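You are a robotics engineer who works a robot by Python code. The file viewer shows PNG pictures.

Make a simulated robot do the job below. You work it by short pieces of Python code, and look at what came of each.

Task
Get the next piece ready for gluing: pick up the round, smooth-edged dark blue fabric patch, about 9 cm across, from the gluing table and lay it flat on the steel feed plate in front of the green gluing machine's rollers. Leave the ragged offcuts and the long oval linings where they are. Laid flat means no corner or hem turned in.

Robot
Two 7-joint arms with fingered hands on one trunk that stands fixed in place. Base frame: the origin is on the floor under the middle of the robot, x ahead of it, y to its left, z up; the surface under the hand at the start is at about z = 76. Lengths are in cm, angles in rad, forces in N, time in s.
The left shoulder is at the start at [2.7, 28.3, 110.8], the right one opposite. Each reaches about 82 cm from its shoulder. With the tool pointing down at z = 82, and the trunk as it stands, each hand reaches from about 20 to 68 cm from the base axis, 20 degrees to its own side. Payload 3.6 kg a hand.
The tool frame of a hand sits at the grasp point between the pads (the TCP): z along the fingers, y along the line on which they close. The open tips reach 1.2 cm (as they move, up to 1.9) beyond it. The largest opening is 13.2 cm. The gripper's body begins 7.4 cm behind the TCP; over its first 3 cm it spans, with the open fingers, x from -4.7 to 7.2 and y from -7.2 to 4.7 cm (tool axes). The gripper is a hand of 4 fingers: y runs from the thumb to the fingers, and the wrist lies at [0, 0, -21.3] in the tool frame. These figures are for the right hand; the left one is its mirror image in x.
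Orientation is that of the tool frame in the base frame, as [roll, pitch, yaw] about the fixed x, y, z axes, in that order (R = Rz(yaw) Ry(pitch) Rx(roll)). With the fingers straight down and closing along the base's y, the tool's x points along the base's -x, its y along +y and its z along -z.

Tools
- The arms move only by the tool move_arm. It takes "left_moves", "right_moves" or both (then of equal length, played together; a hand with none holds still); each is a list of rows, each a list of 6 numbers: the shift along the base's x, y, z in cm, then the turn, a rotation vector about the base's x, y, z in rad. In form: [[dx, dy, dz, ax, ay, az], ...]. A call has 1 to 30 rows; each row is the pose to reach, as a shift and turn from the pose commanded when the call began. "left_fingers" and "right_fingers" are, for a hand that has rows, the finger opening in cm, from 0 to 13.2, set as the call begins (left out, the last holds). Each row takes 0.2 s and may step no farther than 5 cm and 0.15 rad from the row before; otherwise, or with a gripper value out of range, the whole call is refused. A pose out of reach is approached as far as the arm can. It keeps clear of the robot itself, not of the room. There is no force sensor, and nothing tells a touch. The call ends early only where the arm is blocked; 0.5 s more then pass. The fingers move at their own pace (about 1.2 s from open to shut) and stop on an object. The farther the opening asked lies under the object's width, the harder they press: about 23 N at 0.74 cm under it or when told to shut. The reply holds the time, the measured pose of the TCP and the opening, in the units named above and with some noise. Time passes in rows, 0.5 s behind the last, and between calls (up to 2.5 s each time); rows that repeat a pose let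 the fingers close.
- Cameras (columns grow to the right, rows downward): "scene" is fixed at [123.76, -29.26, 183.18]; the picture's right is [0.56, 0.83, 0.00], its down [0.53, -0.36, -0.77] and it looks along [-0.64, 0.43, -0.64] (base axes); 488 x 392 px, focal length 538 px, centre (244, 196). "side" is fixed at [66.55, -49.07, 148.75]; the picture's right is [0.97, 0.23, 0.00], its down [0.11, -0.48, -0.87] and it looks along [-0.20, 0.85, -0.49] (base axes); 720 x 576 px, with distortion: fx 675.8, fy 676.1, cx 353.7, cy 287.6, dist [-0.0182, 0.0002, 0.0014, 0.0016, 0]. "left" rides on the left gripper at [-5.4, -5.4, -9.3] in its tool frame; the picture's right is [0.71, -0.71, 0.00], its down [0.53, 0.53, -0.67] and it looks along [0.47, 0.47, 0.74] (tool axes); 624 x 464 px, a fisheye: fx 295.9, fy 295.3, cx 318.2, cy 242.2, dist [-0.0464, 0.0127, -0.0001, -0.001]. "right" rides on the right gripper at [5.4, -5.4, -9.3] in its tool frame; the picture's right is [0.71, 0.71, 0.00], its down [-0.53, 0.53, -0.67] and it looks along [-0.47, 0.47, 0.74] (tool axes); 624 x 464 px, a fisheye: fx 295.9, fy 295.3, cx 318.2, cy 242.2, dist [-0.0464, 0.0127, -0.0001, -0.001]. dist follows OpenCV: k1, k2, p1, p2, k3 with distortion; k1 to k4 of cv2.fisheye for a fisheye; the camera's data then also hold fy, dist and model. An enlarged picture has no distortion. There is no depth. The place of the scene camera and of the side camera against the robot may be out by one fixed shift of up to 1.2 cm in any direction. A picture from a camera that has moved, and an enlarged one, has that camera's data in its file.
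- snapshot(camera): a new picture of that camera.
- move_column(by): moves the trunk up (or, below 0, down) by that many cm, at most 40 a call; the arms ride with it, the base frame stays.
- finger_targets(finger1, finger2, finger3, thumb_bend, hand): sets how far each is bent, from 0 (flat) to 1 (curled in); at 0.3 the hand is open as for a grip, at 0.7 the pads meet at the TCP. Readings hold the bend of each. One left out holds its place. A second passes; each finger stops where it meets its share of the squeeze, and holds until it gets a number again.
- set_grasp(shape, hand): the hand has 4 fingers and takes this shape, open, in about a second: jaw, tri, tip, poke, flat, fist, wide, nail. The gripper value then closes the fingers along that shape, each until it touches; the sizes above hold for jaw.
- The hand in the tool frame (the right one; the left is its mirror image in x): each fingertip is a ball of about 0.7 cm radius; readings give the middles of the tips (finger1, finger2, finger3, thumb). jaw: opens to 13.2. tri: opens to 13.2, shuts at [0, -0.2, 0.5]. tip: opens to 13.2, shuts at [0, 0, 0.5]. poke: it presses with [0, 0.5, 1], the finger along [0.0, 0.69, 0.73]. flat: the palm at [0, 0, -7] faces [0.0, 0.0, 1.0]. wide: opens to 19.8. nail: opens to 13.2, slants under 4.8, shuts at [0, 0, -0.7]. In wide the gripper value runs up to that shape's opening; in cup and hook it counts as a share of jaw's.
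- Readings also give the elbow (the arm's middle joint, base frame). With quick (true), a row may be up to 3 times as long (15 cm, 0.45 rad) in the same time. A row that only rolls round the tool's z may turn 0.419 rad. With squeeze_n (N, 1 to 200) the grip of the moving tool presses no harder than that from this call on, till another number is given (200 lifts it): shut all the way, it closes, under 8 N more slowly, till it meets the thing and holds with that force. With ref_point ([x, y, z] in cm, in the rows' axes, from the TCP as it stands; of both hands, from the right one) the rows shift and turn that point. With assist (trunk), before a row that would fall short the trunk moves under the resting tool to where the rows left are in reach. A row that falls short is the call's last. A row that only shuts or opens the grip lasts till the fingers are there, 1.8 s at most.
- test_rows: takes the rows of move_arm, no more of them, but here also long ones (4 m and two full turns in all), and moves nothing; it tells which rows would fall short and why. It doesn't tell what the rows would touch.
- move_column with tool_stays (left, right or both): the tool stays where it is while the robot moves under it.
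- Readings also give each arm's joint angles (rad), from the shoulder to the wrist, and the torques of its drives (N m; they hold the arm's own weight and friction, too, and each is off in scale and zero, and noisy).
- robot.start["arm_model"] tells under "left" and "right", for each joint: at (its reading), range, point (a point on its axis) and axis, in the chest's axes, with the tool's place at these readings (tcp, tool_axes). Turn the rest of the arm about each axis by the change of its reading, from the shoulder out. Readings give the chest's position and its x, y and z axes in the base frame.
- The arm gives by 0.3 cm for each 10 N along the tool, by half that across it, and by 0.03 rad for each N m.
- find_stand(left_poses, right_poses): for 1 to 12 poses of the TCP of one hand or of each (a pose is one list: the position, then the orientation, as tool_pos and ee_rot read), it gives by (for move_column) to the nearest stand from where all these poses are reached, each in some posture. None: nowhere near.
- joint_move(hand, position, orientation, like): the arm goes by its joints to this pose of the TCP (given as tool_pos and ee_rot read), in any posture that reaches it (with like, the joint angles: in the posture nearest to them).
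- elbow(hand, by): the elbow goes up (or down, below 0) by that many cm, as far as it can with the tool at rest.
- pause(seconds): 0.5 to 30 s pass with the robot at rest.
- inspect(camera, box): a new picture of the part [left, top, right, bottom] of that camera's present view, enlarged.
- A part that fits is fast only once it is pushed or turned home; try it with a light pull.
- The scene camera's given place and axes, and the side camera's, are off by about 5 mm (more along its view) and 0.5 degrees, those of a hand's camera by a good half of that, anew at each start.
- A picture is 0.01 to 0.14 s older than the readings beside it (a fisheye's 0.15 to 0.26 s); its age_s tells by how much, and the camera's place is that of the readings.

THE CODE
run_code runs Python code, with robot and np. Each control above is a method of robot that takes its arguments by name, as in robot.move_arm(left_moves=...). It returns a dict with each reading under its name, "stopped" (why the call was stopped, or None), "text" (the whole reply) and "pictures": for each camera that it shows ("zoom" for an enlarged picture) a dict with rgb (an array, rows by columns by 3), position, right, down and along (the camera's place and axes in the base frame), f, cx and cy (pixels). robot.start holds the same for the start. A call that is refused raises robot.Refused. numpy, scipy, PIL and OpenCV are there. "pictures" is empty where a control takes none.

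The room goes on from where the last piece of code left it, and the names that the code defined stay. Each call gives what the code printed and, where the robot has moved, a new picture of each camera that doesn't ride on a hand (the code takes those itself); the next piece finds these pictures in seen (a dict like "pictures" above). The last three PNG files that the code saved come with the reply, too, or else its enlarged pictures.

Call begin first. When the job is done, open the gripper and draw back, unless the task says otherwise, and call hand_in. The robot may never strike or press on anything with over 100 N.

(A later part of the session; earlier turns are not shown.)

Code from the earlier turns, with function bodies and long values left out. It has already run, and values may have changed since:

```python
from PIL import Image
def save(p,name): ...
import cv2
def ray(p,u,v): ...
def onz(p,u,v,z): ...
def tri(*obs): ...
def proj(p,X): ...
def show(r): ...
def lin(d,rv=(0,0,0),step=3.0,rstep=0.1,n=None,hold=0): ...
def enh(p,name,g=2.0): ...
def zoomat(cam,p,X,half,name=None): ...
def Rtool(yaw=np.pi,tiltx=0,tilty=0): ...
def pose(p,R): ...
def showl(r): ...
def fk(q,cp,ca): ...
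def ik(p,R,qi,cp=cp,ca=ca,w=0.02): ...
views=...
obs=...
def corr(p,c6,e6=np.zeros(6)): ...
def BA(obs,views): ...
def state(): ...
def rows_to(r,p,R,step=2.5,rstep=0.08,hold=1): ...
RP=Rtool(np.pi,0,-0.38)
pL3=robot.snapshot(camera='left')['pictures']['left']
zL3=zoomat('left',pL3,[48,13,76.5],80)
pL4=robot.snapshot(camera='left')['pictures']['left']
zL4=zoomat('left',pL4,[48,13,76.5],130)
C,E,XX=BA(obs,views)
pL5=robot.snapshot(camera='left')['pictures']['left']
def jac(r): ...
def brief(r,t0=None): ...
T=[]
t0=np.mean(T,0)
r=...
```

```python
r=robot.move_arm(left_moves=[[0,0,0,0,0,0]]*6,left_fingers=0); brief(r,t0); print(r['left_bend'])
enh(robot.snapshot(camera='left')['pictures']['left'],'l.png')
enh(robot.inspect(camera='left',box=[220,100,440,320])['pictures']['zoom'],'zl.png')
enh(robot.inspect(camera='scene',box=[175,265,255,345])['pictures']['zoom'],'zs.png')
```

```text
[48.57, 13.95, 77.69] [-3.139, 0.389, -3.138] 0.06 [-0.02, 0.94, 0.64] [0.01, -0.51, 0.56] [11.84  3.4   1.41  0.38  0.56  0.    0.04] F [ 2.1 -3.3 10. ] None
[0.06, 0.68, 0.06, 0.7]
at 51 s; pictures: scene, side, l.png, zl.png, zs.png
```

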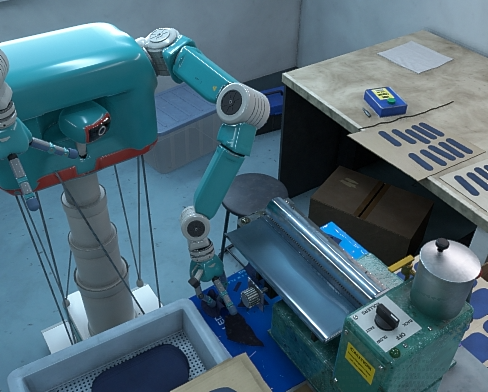

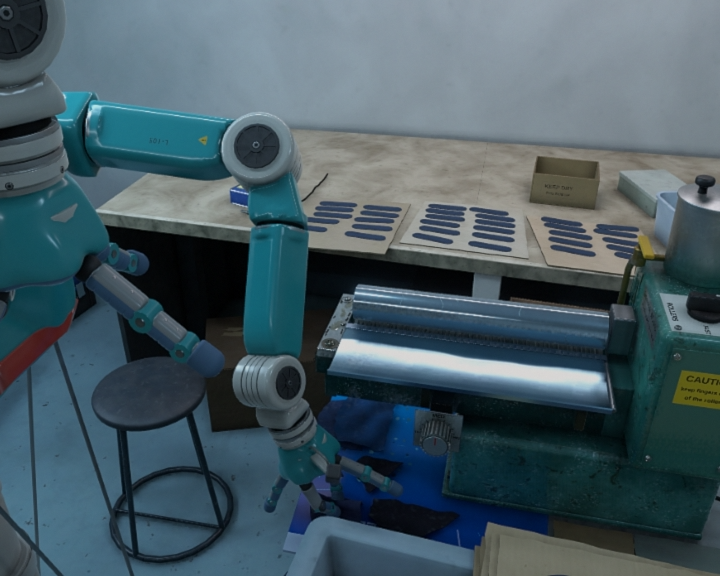

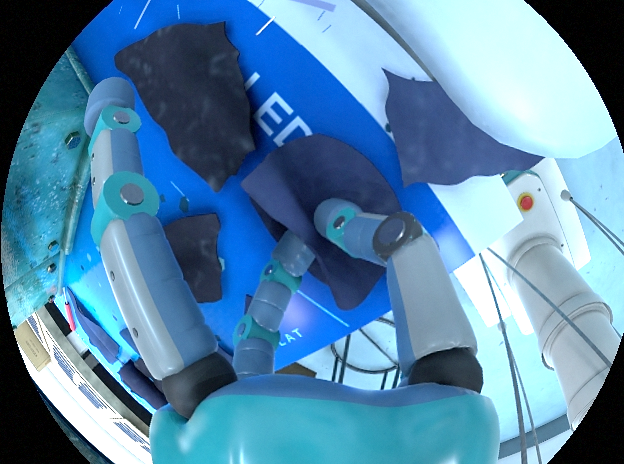

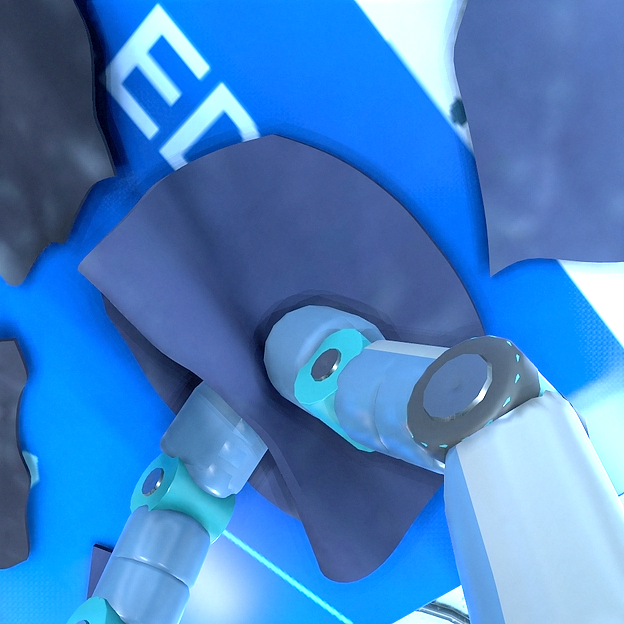

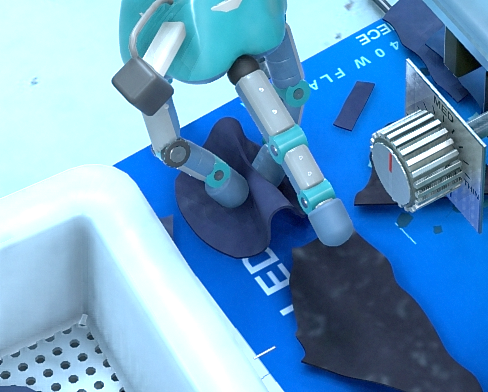

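```python
r=robot.move_arm(left_moves=lin([-0.8,-0.3,4.0],step=0.5,hold=1)); brief(r,t0); print(r['left_bend'])
enh(robot.snapshot(camera='left')['pictures']['left'],'l.png')
enh(robot.inspect(camera='side',box=[260,440,400,560])['pictures']['zoom'],'zd.png')
enh(robot.inspect(camera='scene',box=[170,255,260,345])['pictures']['zoom'],'zs.png')
```

```text
[47.65, 13.79, 81.18] [3.139, 0.385, -3.138] 0.03 [0.03, 0.93, 0.51] [-0.01, -0.49, 0.49] [17.9   4.15  5.21 -0.97 -0.13  0.03 -0.05] F [ 0.6 -0.7 -1.6] None
[0.2, 0.69, 0.2, 0.7]
at 54 s; pictures: scene, side, l.png, zd.png, zs.png
```

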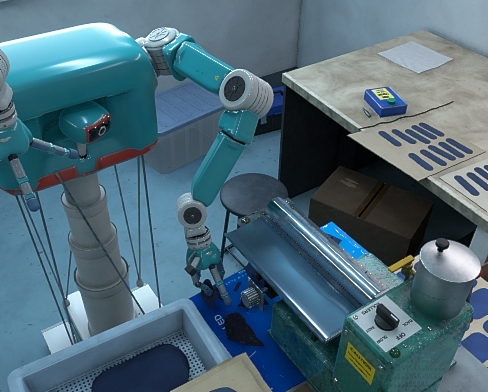

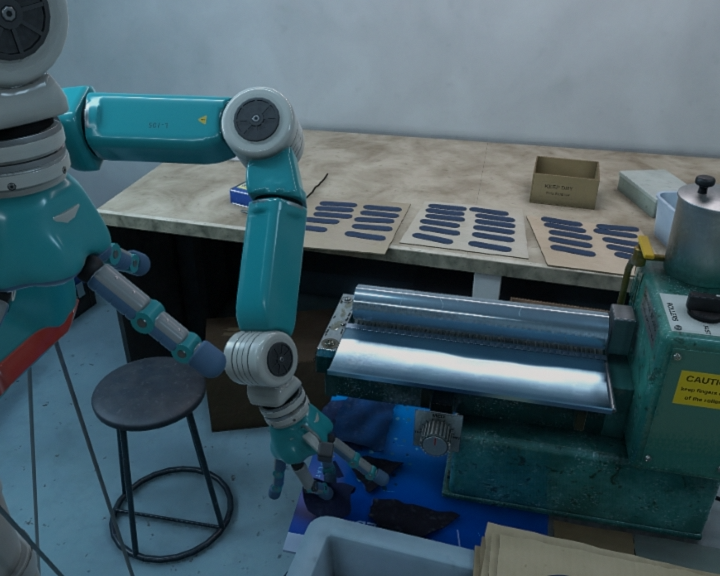

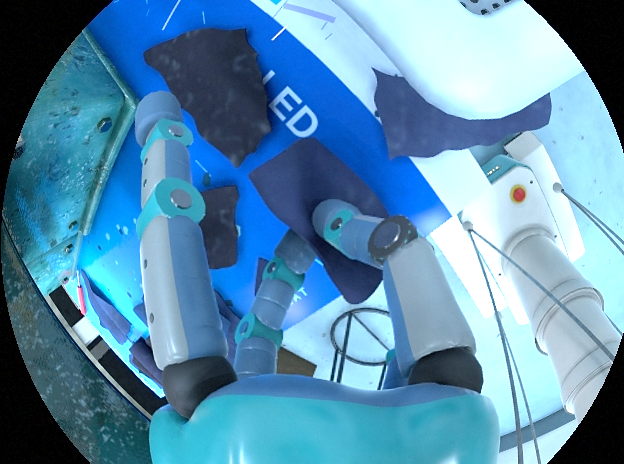

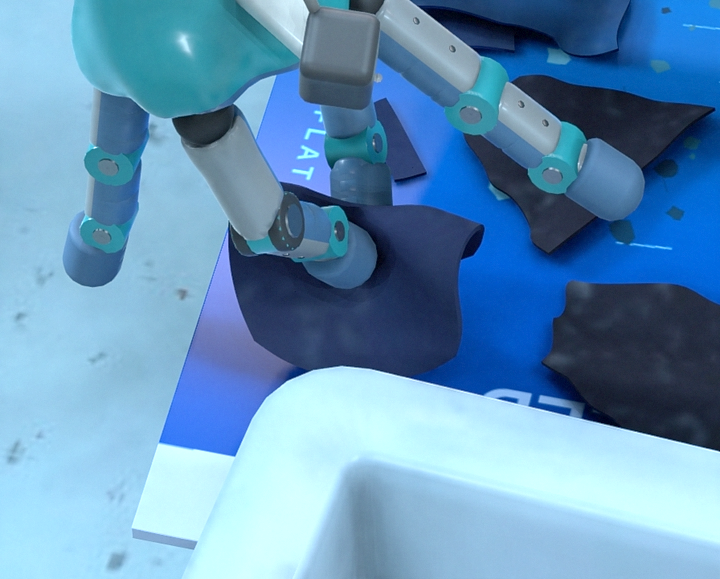

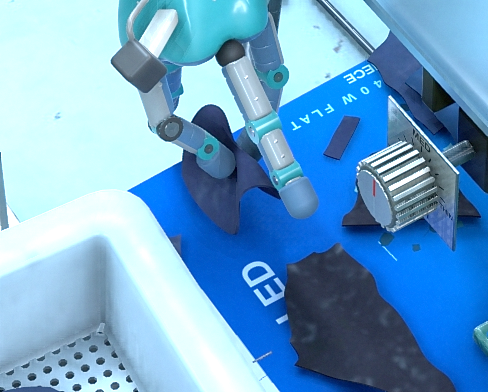

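```python
r=robot.move_arm(left_moves=rows_to(r,[46.5,11.8,87],RP,step=1.0,hold=0)); brief(r)
rows=rows_to(r,[47,11.5,106],Rtool(np.pi,0,-0.2),step=1.3); t=robot.test_rows(left_moves=rows)['text'];print(t)
assert 'short' not in t
r=robot.move_arm(left_moves=rows); showl(r)
enh(robot.snapshot(camera='left')['pictures']['left'],'l.png',1.4)
print(robot.test_rows(left_moves=rows_to(r,[58,24,104],Rtool()))['text'])
```

```text
[46.5, 11.92, 86.97] [3.139, 0.382, 3.137] 0.03 [0.03, 0.93, 0.51] [-0.01, -0.49, 0.49] [17.79  3.63  5.66 -1.43 -0.14 -0.05 -0.02] F None None
every row is in reach
left fingertips at the last pose, as now bent (base frame): [[55.1, 11.5, 107.5], [47.2, 12.3, 105.6], [39.2, 11.4, 104.3], [47.2, 10.9, 105.6]]
t 58.8
stopped None
left_tool_pos [47.13, 11.37, 106.26]
left_ee_rot [-3.137, 0.192, -3.138]
left_opening 0.03
left_bend [0.2, 0.69, 0.2, 0.7]
left_fingertips [[-8.27, -0.05, 0.25], [0.03, 0.93, 0.51], [8.2, 0.01, 0.14], [-0.01, -0.49, 0.49]]
left_joint angles [2.042, 0.773, -1.899, 1.794, -1.286, 1.04, -0.283]
left_joint torques [17.27, 4.15, 6.46, -2.93, -0.22, -0.08, 0.06]
left_elbow [30.64, 34.99, 139.14]
chest position [0.45, 0.07, 121.12]
every row is in reach
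left fingertips at the last pose, as now bent (base frame): [[66.2, 24.1, 103.7], [58.0, 25.0, 103.4], [49.8, 24.1, 103.6], [58.0, 23.6, 103.4]]
at 59 s; pictures: scene, side, l.png
```

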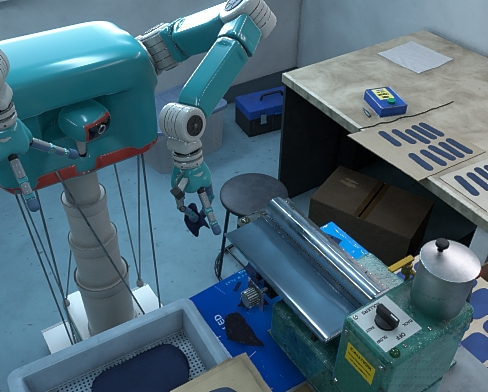

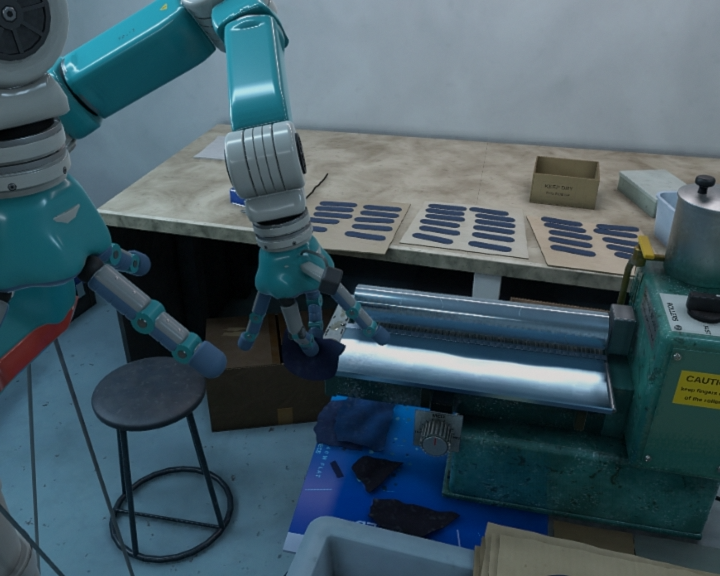

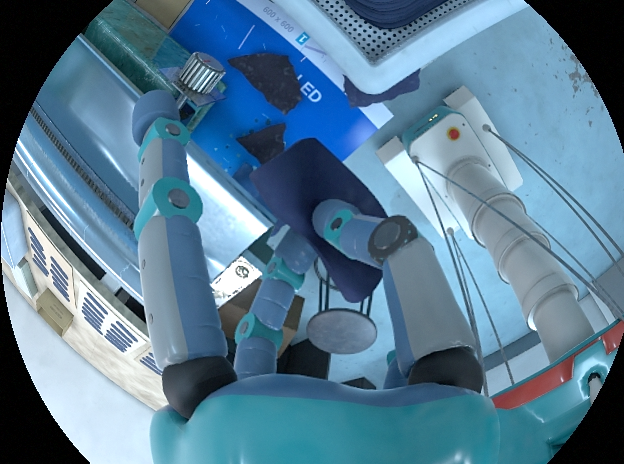

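```python
V={k:corr(p,C[c],E.get(e,np.zeros(6))) for k,(p,c,e) in views.items()}
print('BL a',tri((V['zL1'],340,513),(V['zL2'],393,471),(V['zP1'],452,224)))
print('BL b',tri((V['zL1'],355,528),(V['zL2'],381,483),(V['zP1'],458,232)))
for z in (97.0,97.4,97.8):
    print(z,[onz(V[a],u,v,z).round(1)[:2].tolist() for a,u,v in [('zL1',340,513),('zL2',393,471),('zP1',452,224),('z4',92,205),('zL1',355,528),('zL2',381,483),('zP1',458,232),('z4',93,198)]])
    print('   front',[onz(V[a],u,v,z).round(1)[:2].tolist() for a,u,v in [('zL1',487,407),('zL2',527,324),('zP1',355,132),('z4',56,289),('zL1',155,0),('zL1',0,212)]])
RV=Rtool(np.pi,0,-0.03)
r=robot.move_arm(left_moves=rows_to(r,[58,23.8,105],RV,step=1.3,rstep=0.04)); showl(r)
pL6=robot.snapshot(camera='left')['pictures']['left'];enh(pL6,'l.png',1.3)
enh(robot.inspect(camera='side',box=[320,250,520,410])['pictures']['zoom'],'zd.png',1.3)
enh(robot.inspect(camera='scene',box=[220,180,340,300])['pictures']['zoom'],'zs.png',1.3)
```

```text
BL a (array([46.98, 29.76, 96.22]), [0.78, 0.53, 0.34])
BL b (array([46.75, 29.12, 97.83]), [0.32, 0.15, 0.3])
97.0 [[48.0, 29.1], [46.6, 29.1], [46.7, 29.4], [46.8, 28.9], [46.7, 29.2], [46.6, 30.1], [46.8, 30.3], [46.6, 29.8]]
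   front [[46.7, 19.1], [46.9, 19.3], [46.8, 19.4], [46.8, 18.8], [66.5, 19.1], [68.1, 29.2]]
97.4 [[48.1, 28.9], [46.7, 28.7], [46.5, 28.9], [46.9, 28.3], [46.8, 29.0], [46.7, 29.7], [46.6, 29.8], [46.8, 29.2]]
   front [[46.9, 19.0], [46.9, 19.1], [46.7, 19.1], [47.0, 18.2], [66.3, 19.1], [67.9, 29.0]]
97.8 [[48.3, 28.8], [46.8, 28.3], [46.4, 28.5], [47.1, 27.7], [47.0, 28.8], [46.8, 29.3], [46.5, 29.4], [46.9, 28.6]]
   front [[47.0, 19.0], [47.0, 18.9], [46.6, 18.8], [47.1, 17.7], [66.2, 19.0], [67.8, 28.8]]
t 61.9
stopped None
left_tool_pos [58.01, 23.91, 104.87]
left_ee_rot [3.134, 0.034, -3.141]
left_opening 0.03
left_bend [0.19, 0.69, 0.19, 0.7]
left_fingertips [[-8.21, 0.07, 0.12], [0.03, 0.93, 0.51], [8.38, 0.01, 0.12], [-0.01, -0.49, 0.49]]
left_joint angles [1.805, 0.799, -1.857, 1.187, -1.103, 1.279, -0.955]
left_joint torques [20.35, 4.3, 6.08, -2.93, -0.16, -0.21, 0.06]
left_elbow [32.51, 37.41, 132.37]
chest position [0.41, -0.03, 121.3]
at 62 s; pictures: scene, side, l.png, zd.png, zs.png
```

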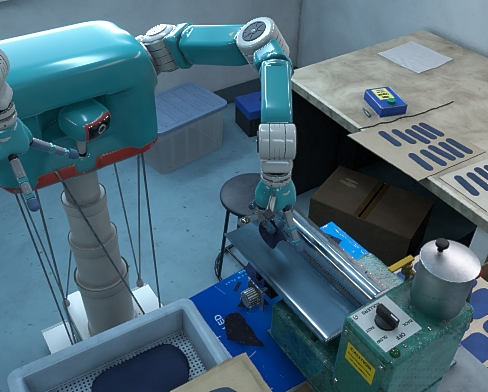

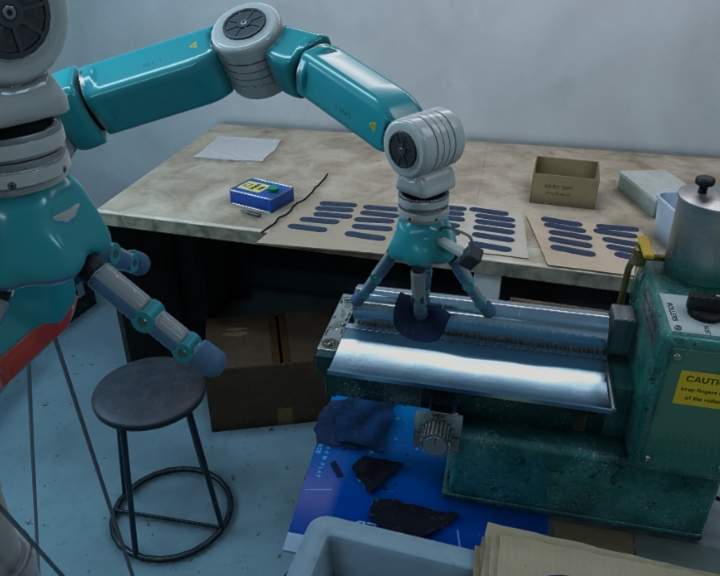

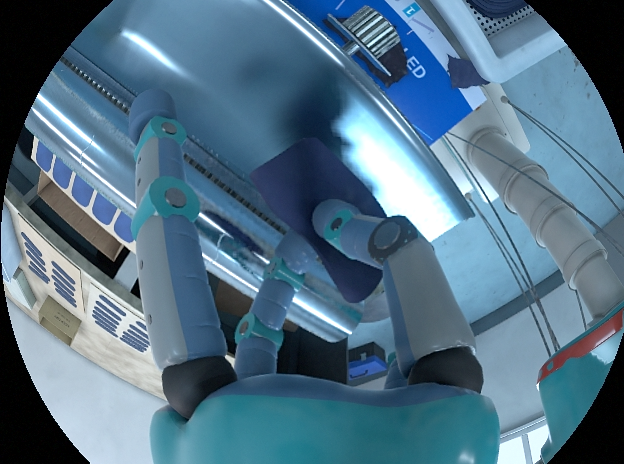

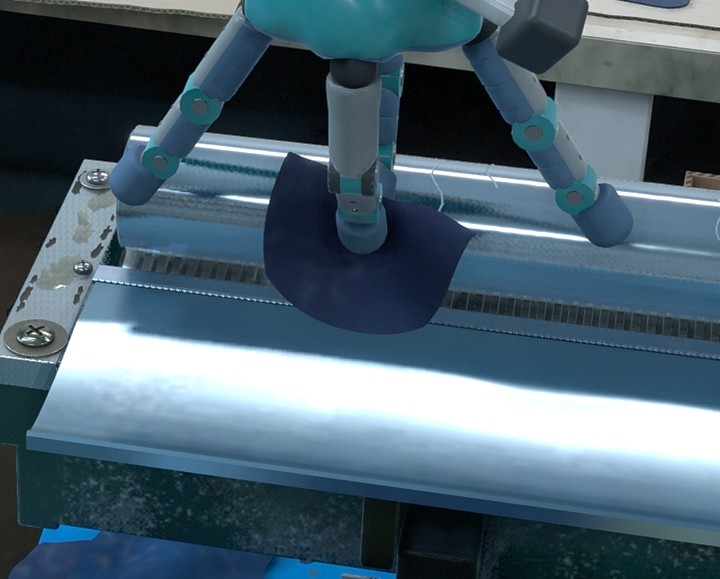

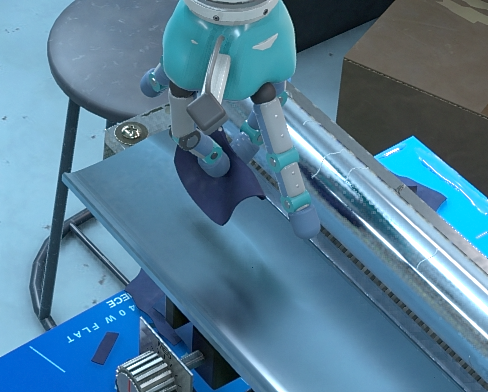

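```python
def look(g=1.3):
    global qL,qD,qS
    qL=robot.inspect(camera='left',box=[190,70,450,330])['pictures']['zoom'];enh(qL,'zl.png',g)
    qD=robot.inspect(camera='side',box=[360,300,485,400])['pictures']['zoom'];enh(qD,'zd.png',g)
    qS=robot.inspect(camera='scene',box=[235,215,315,290])['pictures']['zoom'];enh(qS,'zs.png',g)
RV=Rtool()
r=robot.move_arm(left_moves=rows_to(r,[58,23.4,101.8],RV,step=0.6,rstep=0.04)); brief(r)
look(1.6)
```

```text
[58.0, 23.38, 101.86] [-3.137, 0.003, -3.138] 0.03 [0.03, 0.93, 0.51] [-0.01, -0.49, 0.49] [19.75  3.72  6.15 -3.19 -0.08 -0.12  0.  ] F None None
at 64 s; pictures: scene, side, zl.png, zd.png, zs.png
```

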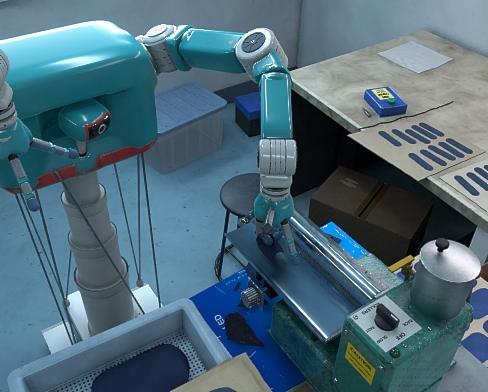

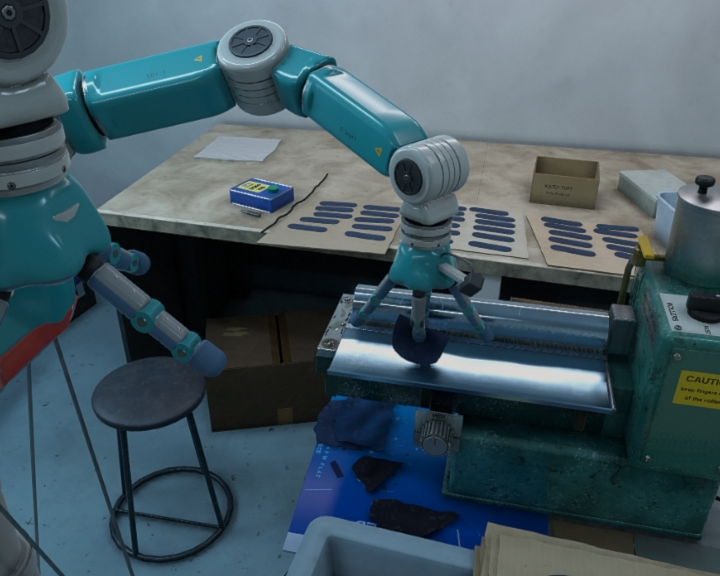

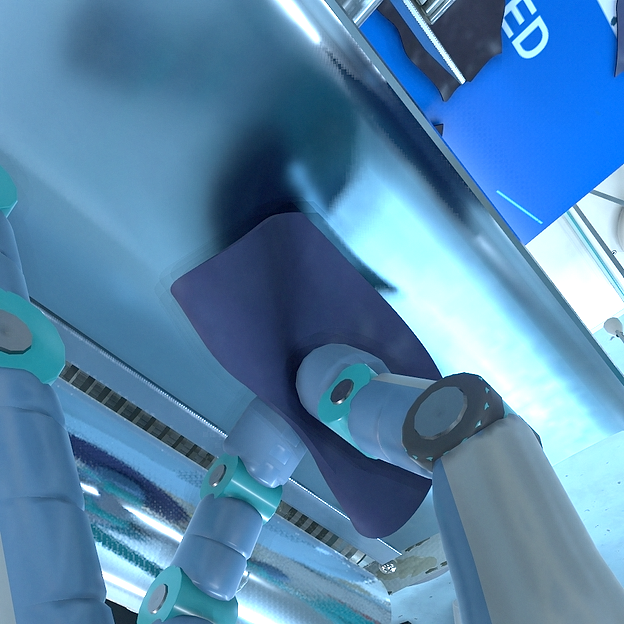

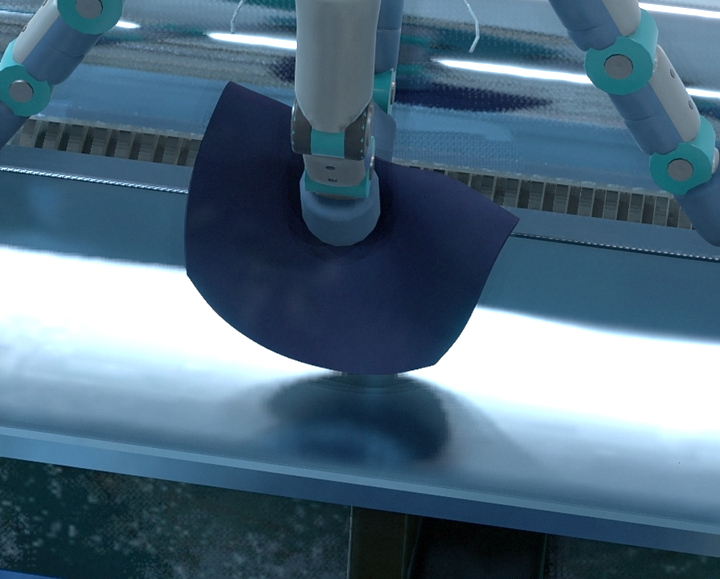

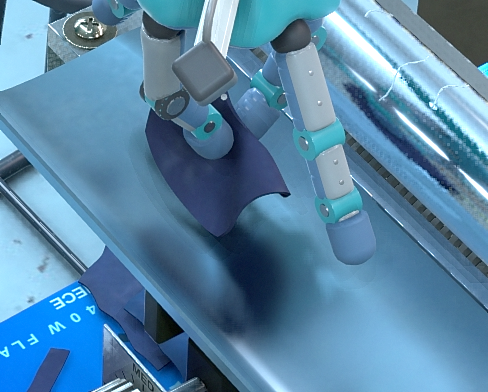

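```python
cD=corr(qD,C['side']);cS=corr(qS,C['scene']);cL=corr(qL,C['left'])
print('A',tri((cD,435,365),(cS,220,236),(cL,275,213)),tri((cD,435,365),(cL,275,213)),tri((cD,435,365),(cL,300,212)))
print('B',tri((cD,519,218),(cS,290,195),(cL,171,289)))
print('C',tri((cD,230,81),(cL,375,537)))
print('D',tri((cD,187,275),(cS,146,135)))
print(r['right_tool_pos'],r['right_joint angles'])
pR=robot.snapshot(camera='right')['pictures']['right'];save(pR,'r.png')
print(proj(pR,[58,23,100]))
```

```text
A (array([60.4 , 21.85, 98.1 ]), [0.1, 0.14, 0.23]) (array([60.42, 22.03, 97.88]), [0.14, 0.14]) (array([60.31, 21.43, 98.37]), [0.03, 0.03])
B (array([ 61.75,  23.98, 100.66]), [0.12, 0.15, 0.2])
C (array([ 55.14,  24.16, 103.31]), [0.06, 0.06])
D (array([54.69, 21.92, 99.47]), [0.08, 0.08])
[40.13, -19.73, 123.59] [2.023, 1.115, -1.41, 1.777, -1.007, 1.696, 2.683]
[[402.34095028 316.42349999]]
at 64 s; pictures: r.png
```

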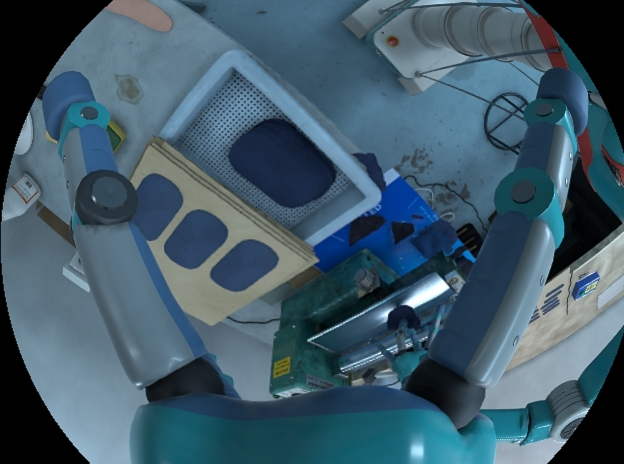

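```python
r=robot.move_arm(left_moves=[[0,0.1,-0.4,0,0,0],[0,0.4,-0.7,0,0,0],[0,0.8,-1.0,0,0,0],[0,1.2,-1.25,0,0,0],[0,1.6,-1.4,0,0,0],[0,1.6,-1.4,0,0,0]]); brief(r)
look(1.6)
```

```text
[58.0, 24.99, 100.28] [-3.137, 0.001, -3.14] 0.03 [0.03, 0.93, 0.51] [-0.01, -0.49, 0.49] [ 1.995e+01  4.470e+00  6.030e+00 -3.550e+00 -8.000e-02 -1.100e-01
 -1.000e-02] F None None
at 65 s; pictures: scene, side, zl.png, zd.png, zs.png
```

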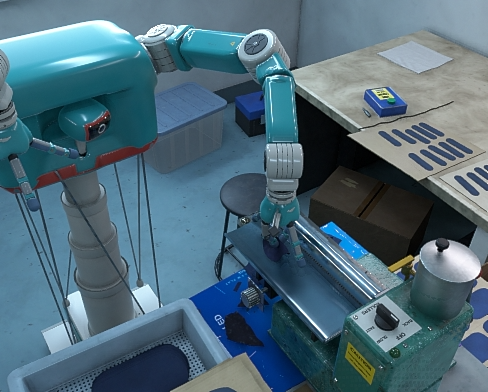

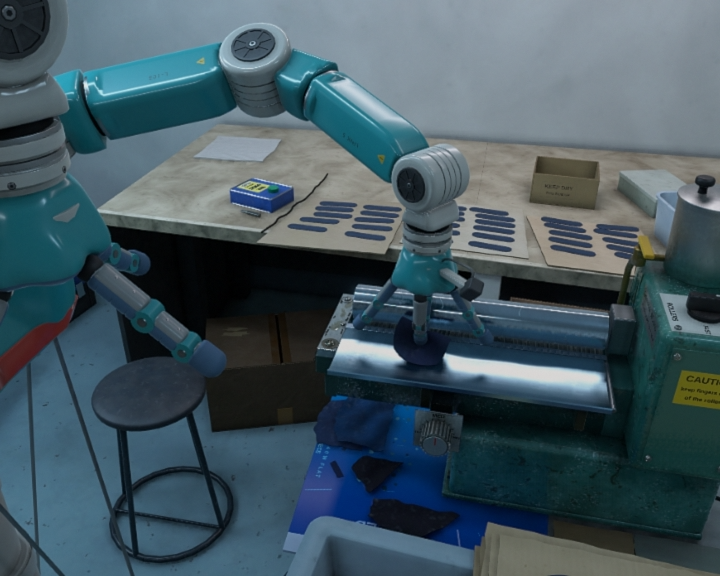

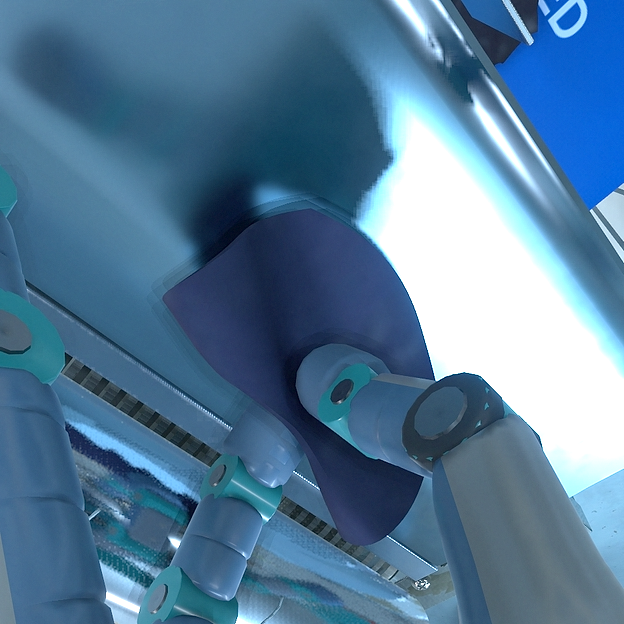

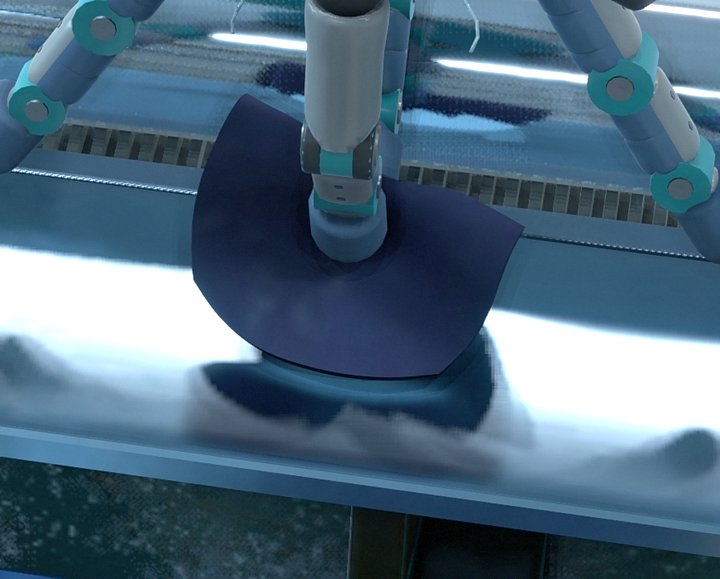

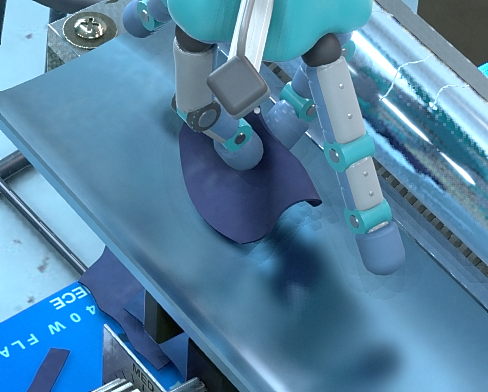

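```python
t0=np.array(r['left_joint torques'])
r=robot.move_arm(left_moves=[[0,-0.2,-0.2,0,0,0],[0,-0.5,-0.45,0,0,0],[0,-0.8,-0.7,0,0,0],[0,-1.1,-0.95,0,0,0],[0,-1.3,-1.15,0,0,0],[0,-1.3,-1.15,0,0,0]]); brief(r,t0)
look(1.6)
```

```text
[57.97, 23.6, 99.14] [-3.137, 0.001, -3.14] 0.03 [0.03, 0.93, 0.51] [-0.01, -0.49, 0.49] [19.97  4.49  5.72 -3.06 -0.04 -0.15  0.02] F [ 1.1 -0.1 -0.2] None
at 66 s; pictures: scene, side, zl.png, zd.png, zs.png
```

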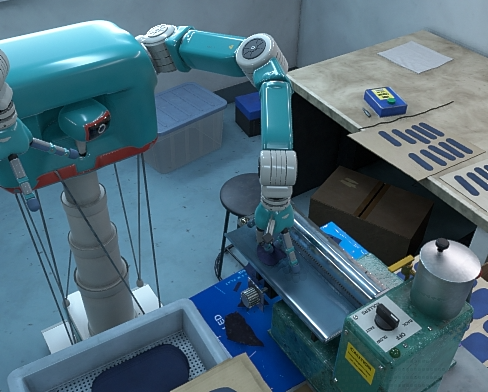

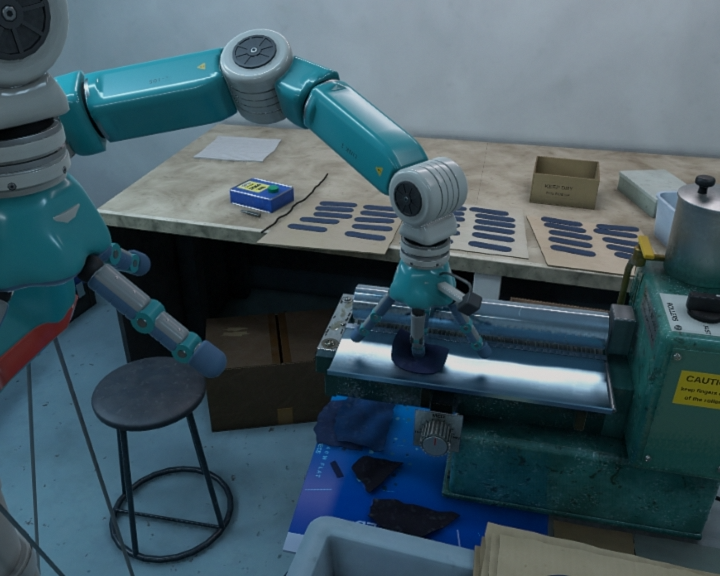

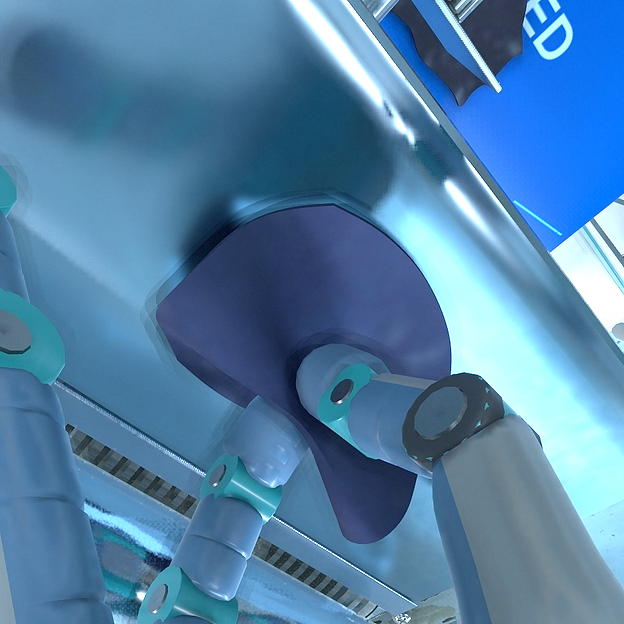

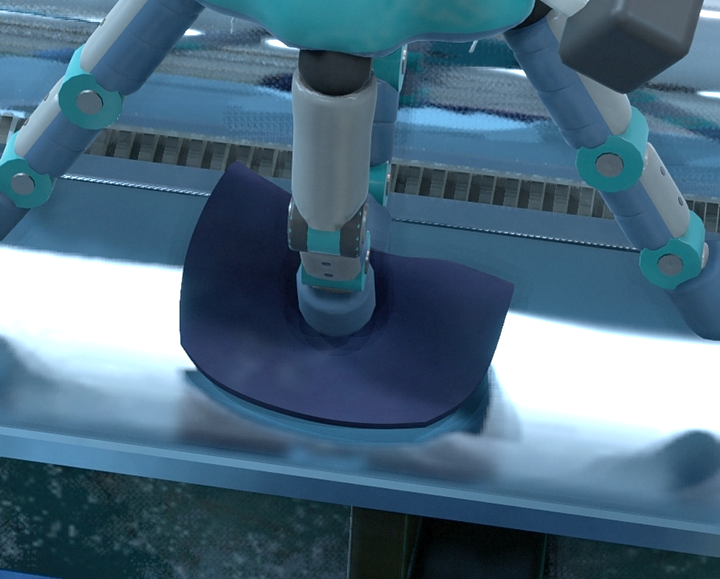

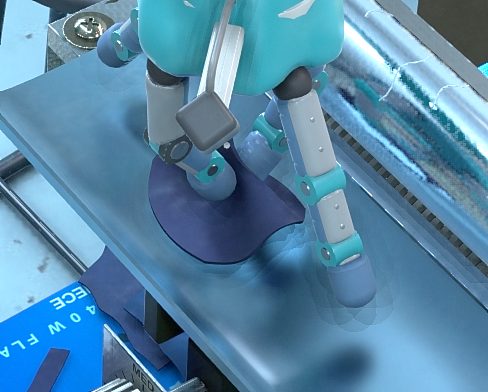

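```python
r=robot.move_arm(left_moves=[[0,0.0,-0.25,0,0,0],[0,0.25,-0.3,0,0,0],[0,0.5,-0.3,0,0,0],[0,0.5,-0.3,0,0,0]]); brief(r,t0)
for o in (1.0,2.2,3.6):
    r=robot.move_arm(left_moves=[[0,0,0,0,0,0]]*2,left_fingers=o); brief(r,t0)
look(1.6)
```

```text
[58.0, 24.16, 98.93] [-3.137, 0.001, -3.138] 0.03 [0.03, 0.93, 0.51] [-0.01, -0.49, 0.49] [20.28  4.72  5.73 -2.81 -0.14 -0.17  0.06] F [ 1.8 -0.3 -1.1] None
[58.0, 24.14, 98.94] [-3.137, 0.001, -3.138] 1.12 [-0.04, 1.2, 0.52] [0.02, -1.2, 0.52] [ 2.008e+01  3.870e+00  6.070e+00 -3.190e+00 -3.000e-02 -9.000e-02
 -1.000e-02] F [0.5 0.8 0.1] None
[58.0, 24.13, 98.93] [-3.137, 0.001, -3.138] 2.23 [0.02, 1.81, 0.48] [0.01, -1.76, 0.51] [ 2.037e+01  4.290e+00  6.090e+00 -3.110e+00 -1.000e-02 -9.000e-02
  2.000e-02] F [ 1.1  0.4 -0.9] None
[58.0, 24.14, 98.93] [-3.137, 0.001, -3.138] 3.6 [-0.03, 2.41, 0.45] [0.03, -2.49, 0.56] [ 2.029e+01  4.400e+00  5.880e+00 -3.130e+00 -2.000e-02 -6.000e-02
  2.000e-02] F [ 1.2  0.1 -0.8] None
at 70 s; pictures: scene, side, zl.png, zd.png, zs.png
```

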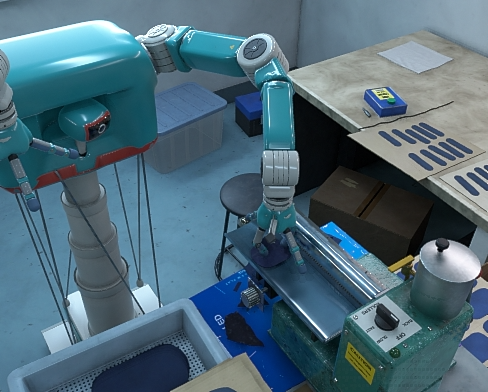

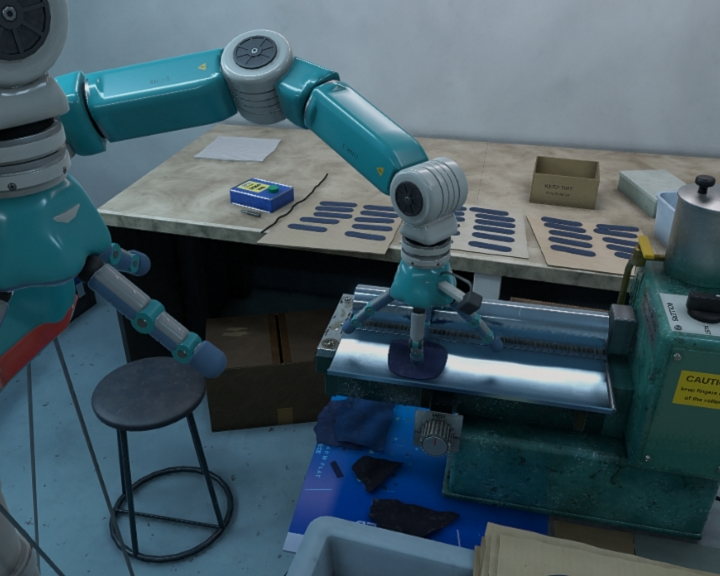

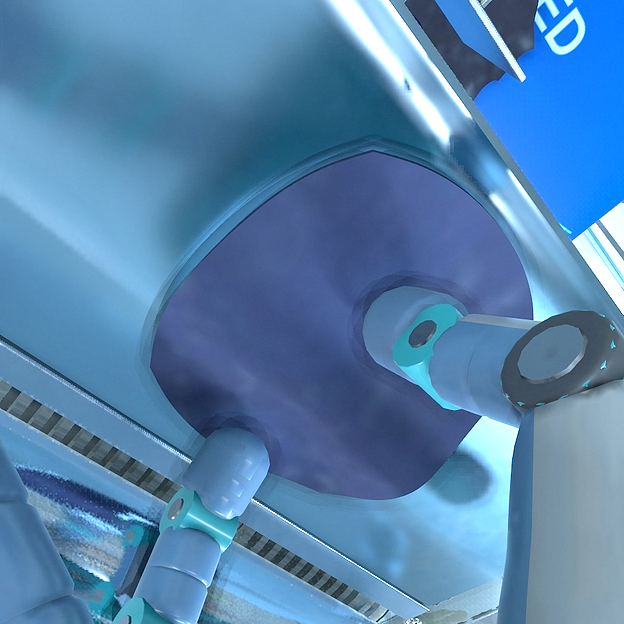

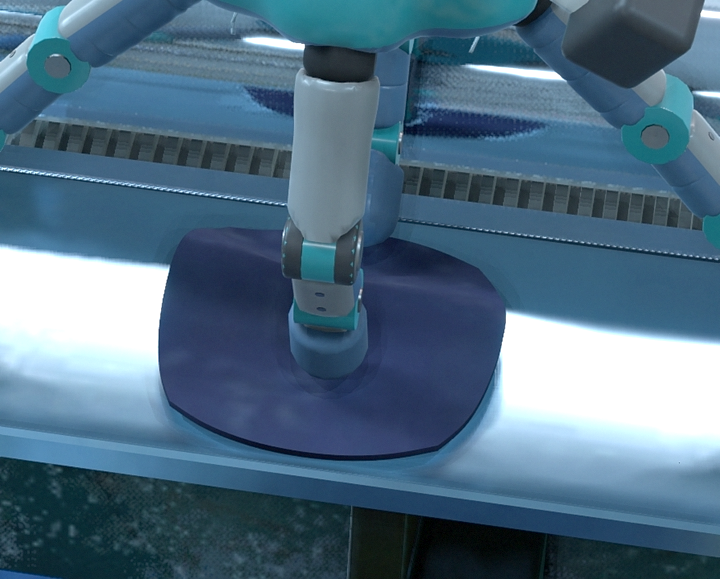

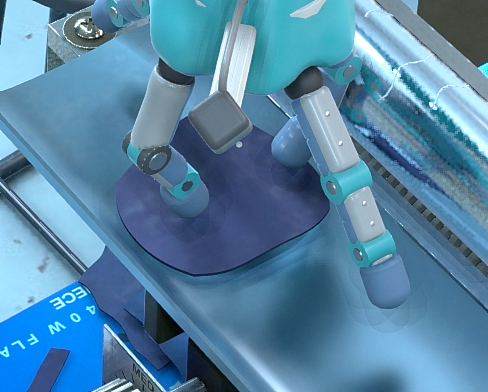

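```python
r=robot.move_arm(left_moves=lin([0,-0.3,1.5],step=0.5)+[[0,-0.5,3,0,0,0],[0,-0.5,4.5,0,0,0],[0,-0.5,6,0,0,0],[0,-0.5,6,0,0,0]]); brief(r,t0)
r=robot.pause(seconds=1.0)
look(1.6)
qL=robot.inspect(camera='left',box=[190,20,450,280])['pictures']['zoom'];enh(qL,'zl.png',1.6)
```

```text
[57.96, 23.62, 104.87] [-3.137, 0.003, -3.138] 3.6 [-0.03, 2.41, 0.45] [0.03, -2.49, 0.56] [19.98  4.19  6.29 -3.14  0.02 -0.03  0.02] F [ 1.   0.6 -0.2] None
at 73 s; pictures: scene, side, zd.png, zs.png, zl.png
```

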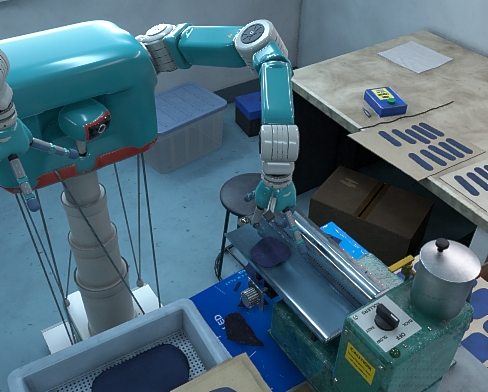

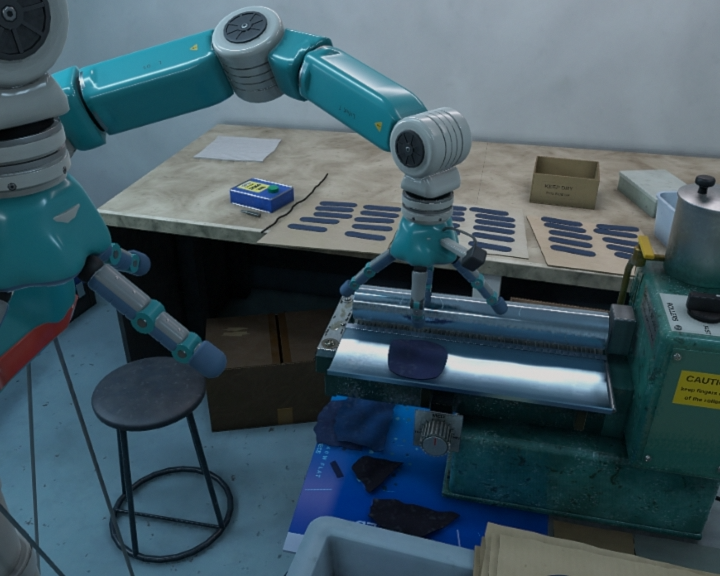

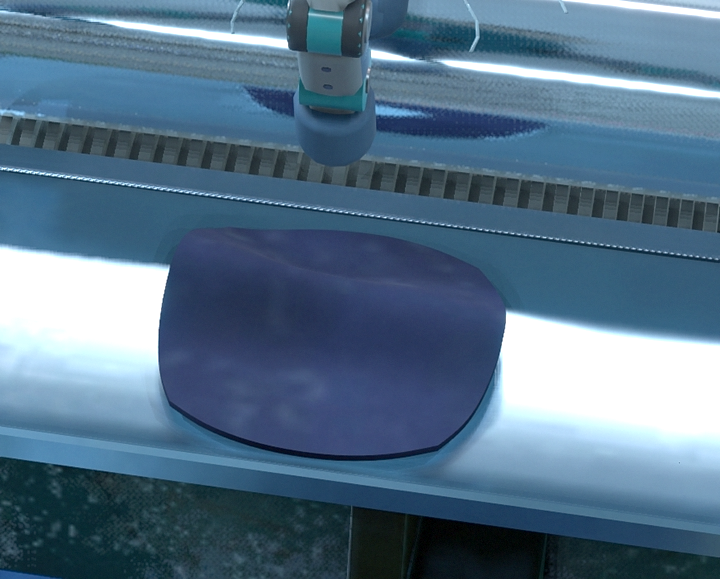

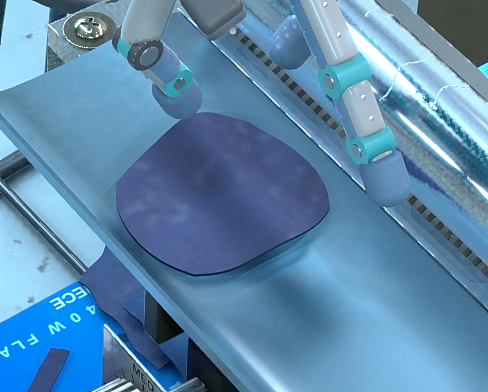

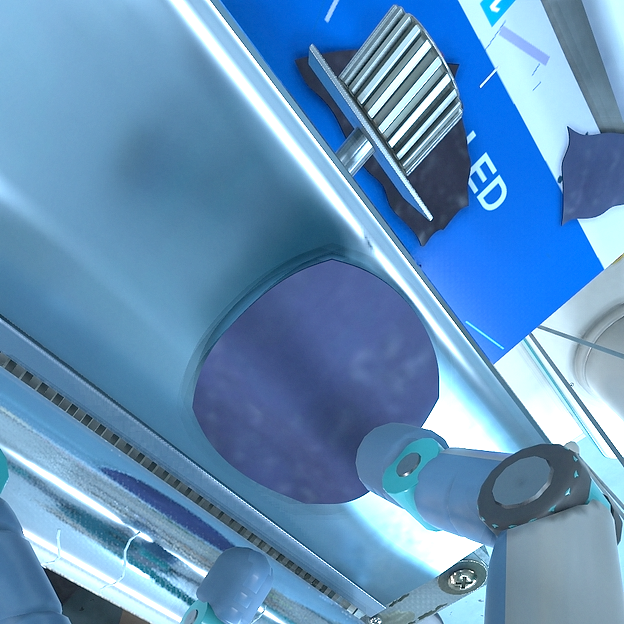

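```python
cD=corr(qD,C['side']);cS=corr(qS,C['scene']);cL=corr(qL,C['left'])
print('A',tri((cD,438,447),(cS,194,274),(cL,332,260)))
print('D',tri((cD,169,402),(cS,116,184),(cL,439,398)))
print('B',tri((cD,481,269),(cS,329,208),(cL,193,405)))
print('ridge +x',tri((cD,506,313),(cS,285,243),(cL,205,350)))
print('ridge -x',tri((cD,190,230),(cS,200,113)))
def outline(p,z,thr=None):
    a=np.asarray(p['rgb']).astype(float)
    m=((a[...,0]>0.72*a[...,1]+2)&(a[...,2]>1.35*a[...,1])).astype(np.uint8)
    m=cv2.morphologyEx(m,cv2.MORPH_OPEN,np.ones((5,5),np.uint8))
    cs,_=cv2.findContours(m,cv2.RETR_EXTERNAL,cv2.CHAIN_APPROX_NONE);c=max(cs,key=cv2.contourArea)[:,0]
    return np.array([onz(p,u,v,z) for u,v in c[::6]])
def plotout(ps,z,name='o.png'):
    im=np.full((700,800,3),255,np.uint8)
    f=lambda P:np.c_[(P[:,0]-50)*50,(31-P[:,1])*50].astype(np.int32)
    for y in range(18,31): cv2.line(im,(0,(31-y)*50),(800,(31-y)*50),(220,220,220));cv2.putText(im,str(y),(0,(31-y)*50),0,.4,(0,0,0))
    for p,col in zip(ps,[(255,0,0),(0,160,0),(0,0,255)]):
        P=outline(p,z);print(P.min(0).round(2),P.max(0).round(2),cv2.contourArea(P[:,:2].astype(np.float32)));cv2.polylines(im,[f(P)],True,col,1)
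    Image.fromarray(im).save(name)
plotout([cD,cS,cL],97.55)
P=outline(V['zL3'],76.45); print('orig',[np.linalg.norm(XX[a]-XX[b]).round(2) for a,b in [('pc1','pc2'),('pc2','pc3'),('pc3','pc4'),('pc4','pc1')]])
```

```text
A (array([60.62, 20.23, 97.06]), [0.02, 0.03, 0.02])
D (array([54.56, 20.49, 97.08]), [0.01, 0.02, 0.01])
B (array([60.79, 27.12, 97.15]), [0.02, 0.05, 0.05])
ridge +x (array([61.67, 24.56, 97.68]), [0.12, 0.42, 0.36])
ridge -x (array([54.17, 25.16, 98.54]), [0.03, 0.03])
[54.57 25.9  97.55] [55.76 26.49 97.55] 0.27723009288092726
[53.5  24.43 97.55] [61.55 26.63 97.55] 7.847289222347172
[54.14 25.05 97.55] [56.54 26.23 97.55] 1.042940082250425
Traceback (most recent call last):
  File "code31", line 22, in <module>
    P=outline(V['zL3'],76.45); print('orig',[np.linalg.norm(XX[a]-XX[b]).round(2) for a,b in [('pc1','pc2'),('pc2','pc3'),('pc3','pc4'),('pc4','pc1')]])
  File "code31", line 12, in outline
    cs,_=cv2.findContours(m,cv2.RETR_EXTERNAL,cv2.CHAIN_APPROX_NONE);c=max(cs,key=cv2.contourArea)[:,0]
                                                                       ~~~^^^^^^^^^^^^^^^^^^^^^^^^
ValueError: max() iterable argument is empty
at 73 s; pictures: o.png
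```

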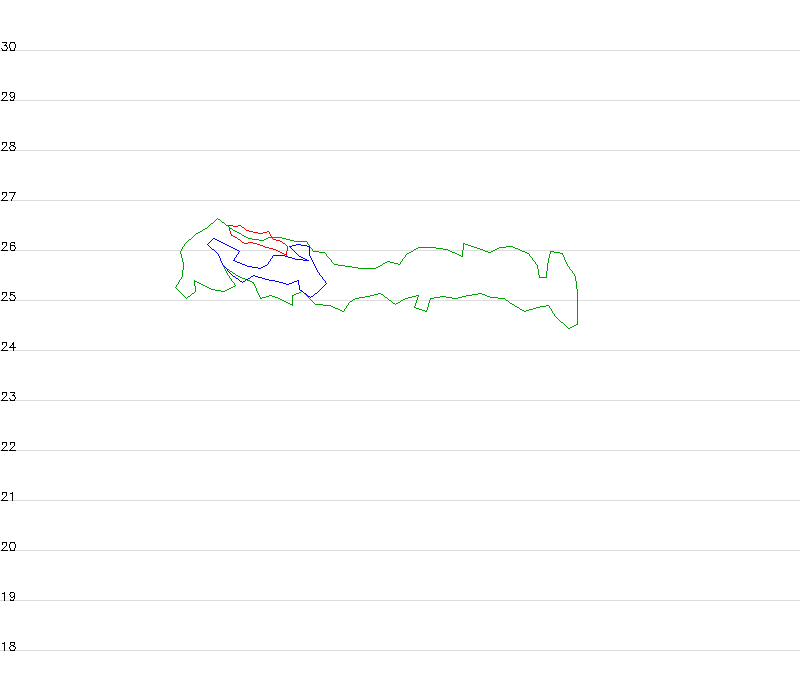

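```python
print([onz(cL,u,v,97.1).round(1).tolist() for u,v in [(230,462),(270,490),(310,503),(345,502),(400,292),(430,340)]])
r=state()
r=robot.move_arm(left_moves=rows_to(r,[56.4,19.2,104.5],RV,step=1.2)); brief(r)
r=robot.move_arm(left_moves=[[0,0,0,0,0,0]]*5,left_fingers=13.2); print(r['left_fingertips'])
T=[]
r=robot.move_arm(left_moves=rows_to(r,[56.4,19.2,99.6],RV,step=0.8)); brief(r);T.append(r['left_joint torques'])
r=robot.move_arm(left_moves=[[0,0,-0.3,0,0,0]]*2); brief(r);T.append(r['left_joint torques'])
t0=np.mean(T,0)
look(1.6)
qL=robot.inspect(camera='left',box=[130,130,390,390])['pictures']['zoom'];enh(qL,'zl.png',1.6)
```

```text
[[58.3, 28.0, 97.1], [56.2, 27.9, 97.1], [54.5, 27.2, 97.1], [53.5, 26.1, 97.1], [58.4, 19.3, 97.1], [56.5, 19.5, 97.1]]
[56.46, 19.1, 104.55] [-3.137, 0.002, 3.136] 3.6 [-0.03, 2.41, 0.45] [0.03, -2.49, 0.56] [19.24  3.95  6.26 -3.78 -0.02 -0.08 -0.04] F None None
[[-9.63, -0.02, -0.98], [0.0, 7.25, 0.46], [9.67, -0.01, -1.03], [0.04, -7.3, 0.44]]
[56.59, 19.24, 99.53] [3.138, 0.004, 3.142] 13.13 [0.0, 7.25, 0.46] [0.04, -7.3, 0.44] [ 2.039e+01  4.350e+00  6.040e+00 -3.390e+00 -9.000e-02 -1.400e-01
 -1.000e-02] F None None
[56.51, 19.09, 99.08] [3.138, 0.004, 3.142] 13.13 [0.0, 7.25, 0.46] [0.04, -7.3, 0.44] [20.31  4.99  6.02 -2.82 -0.1  -0.07  0.08] F None None
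at 79 s; pictures: scene, side, zd.png, zs.png, zl.png
```

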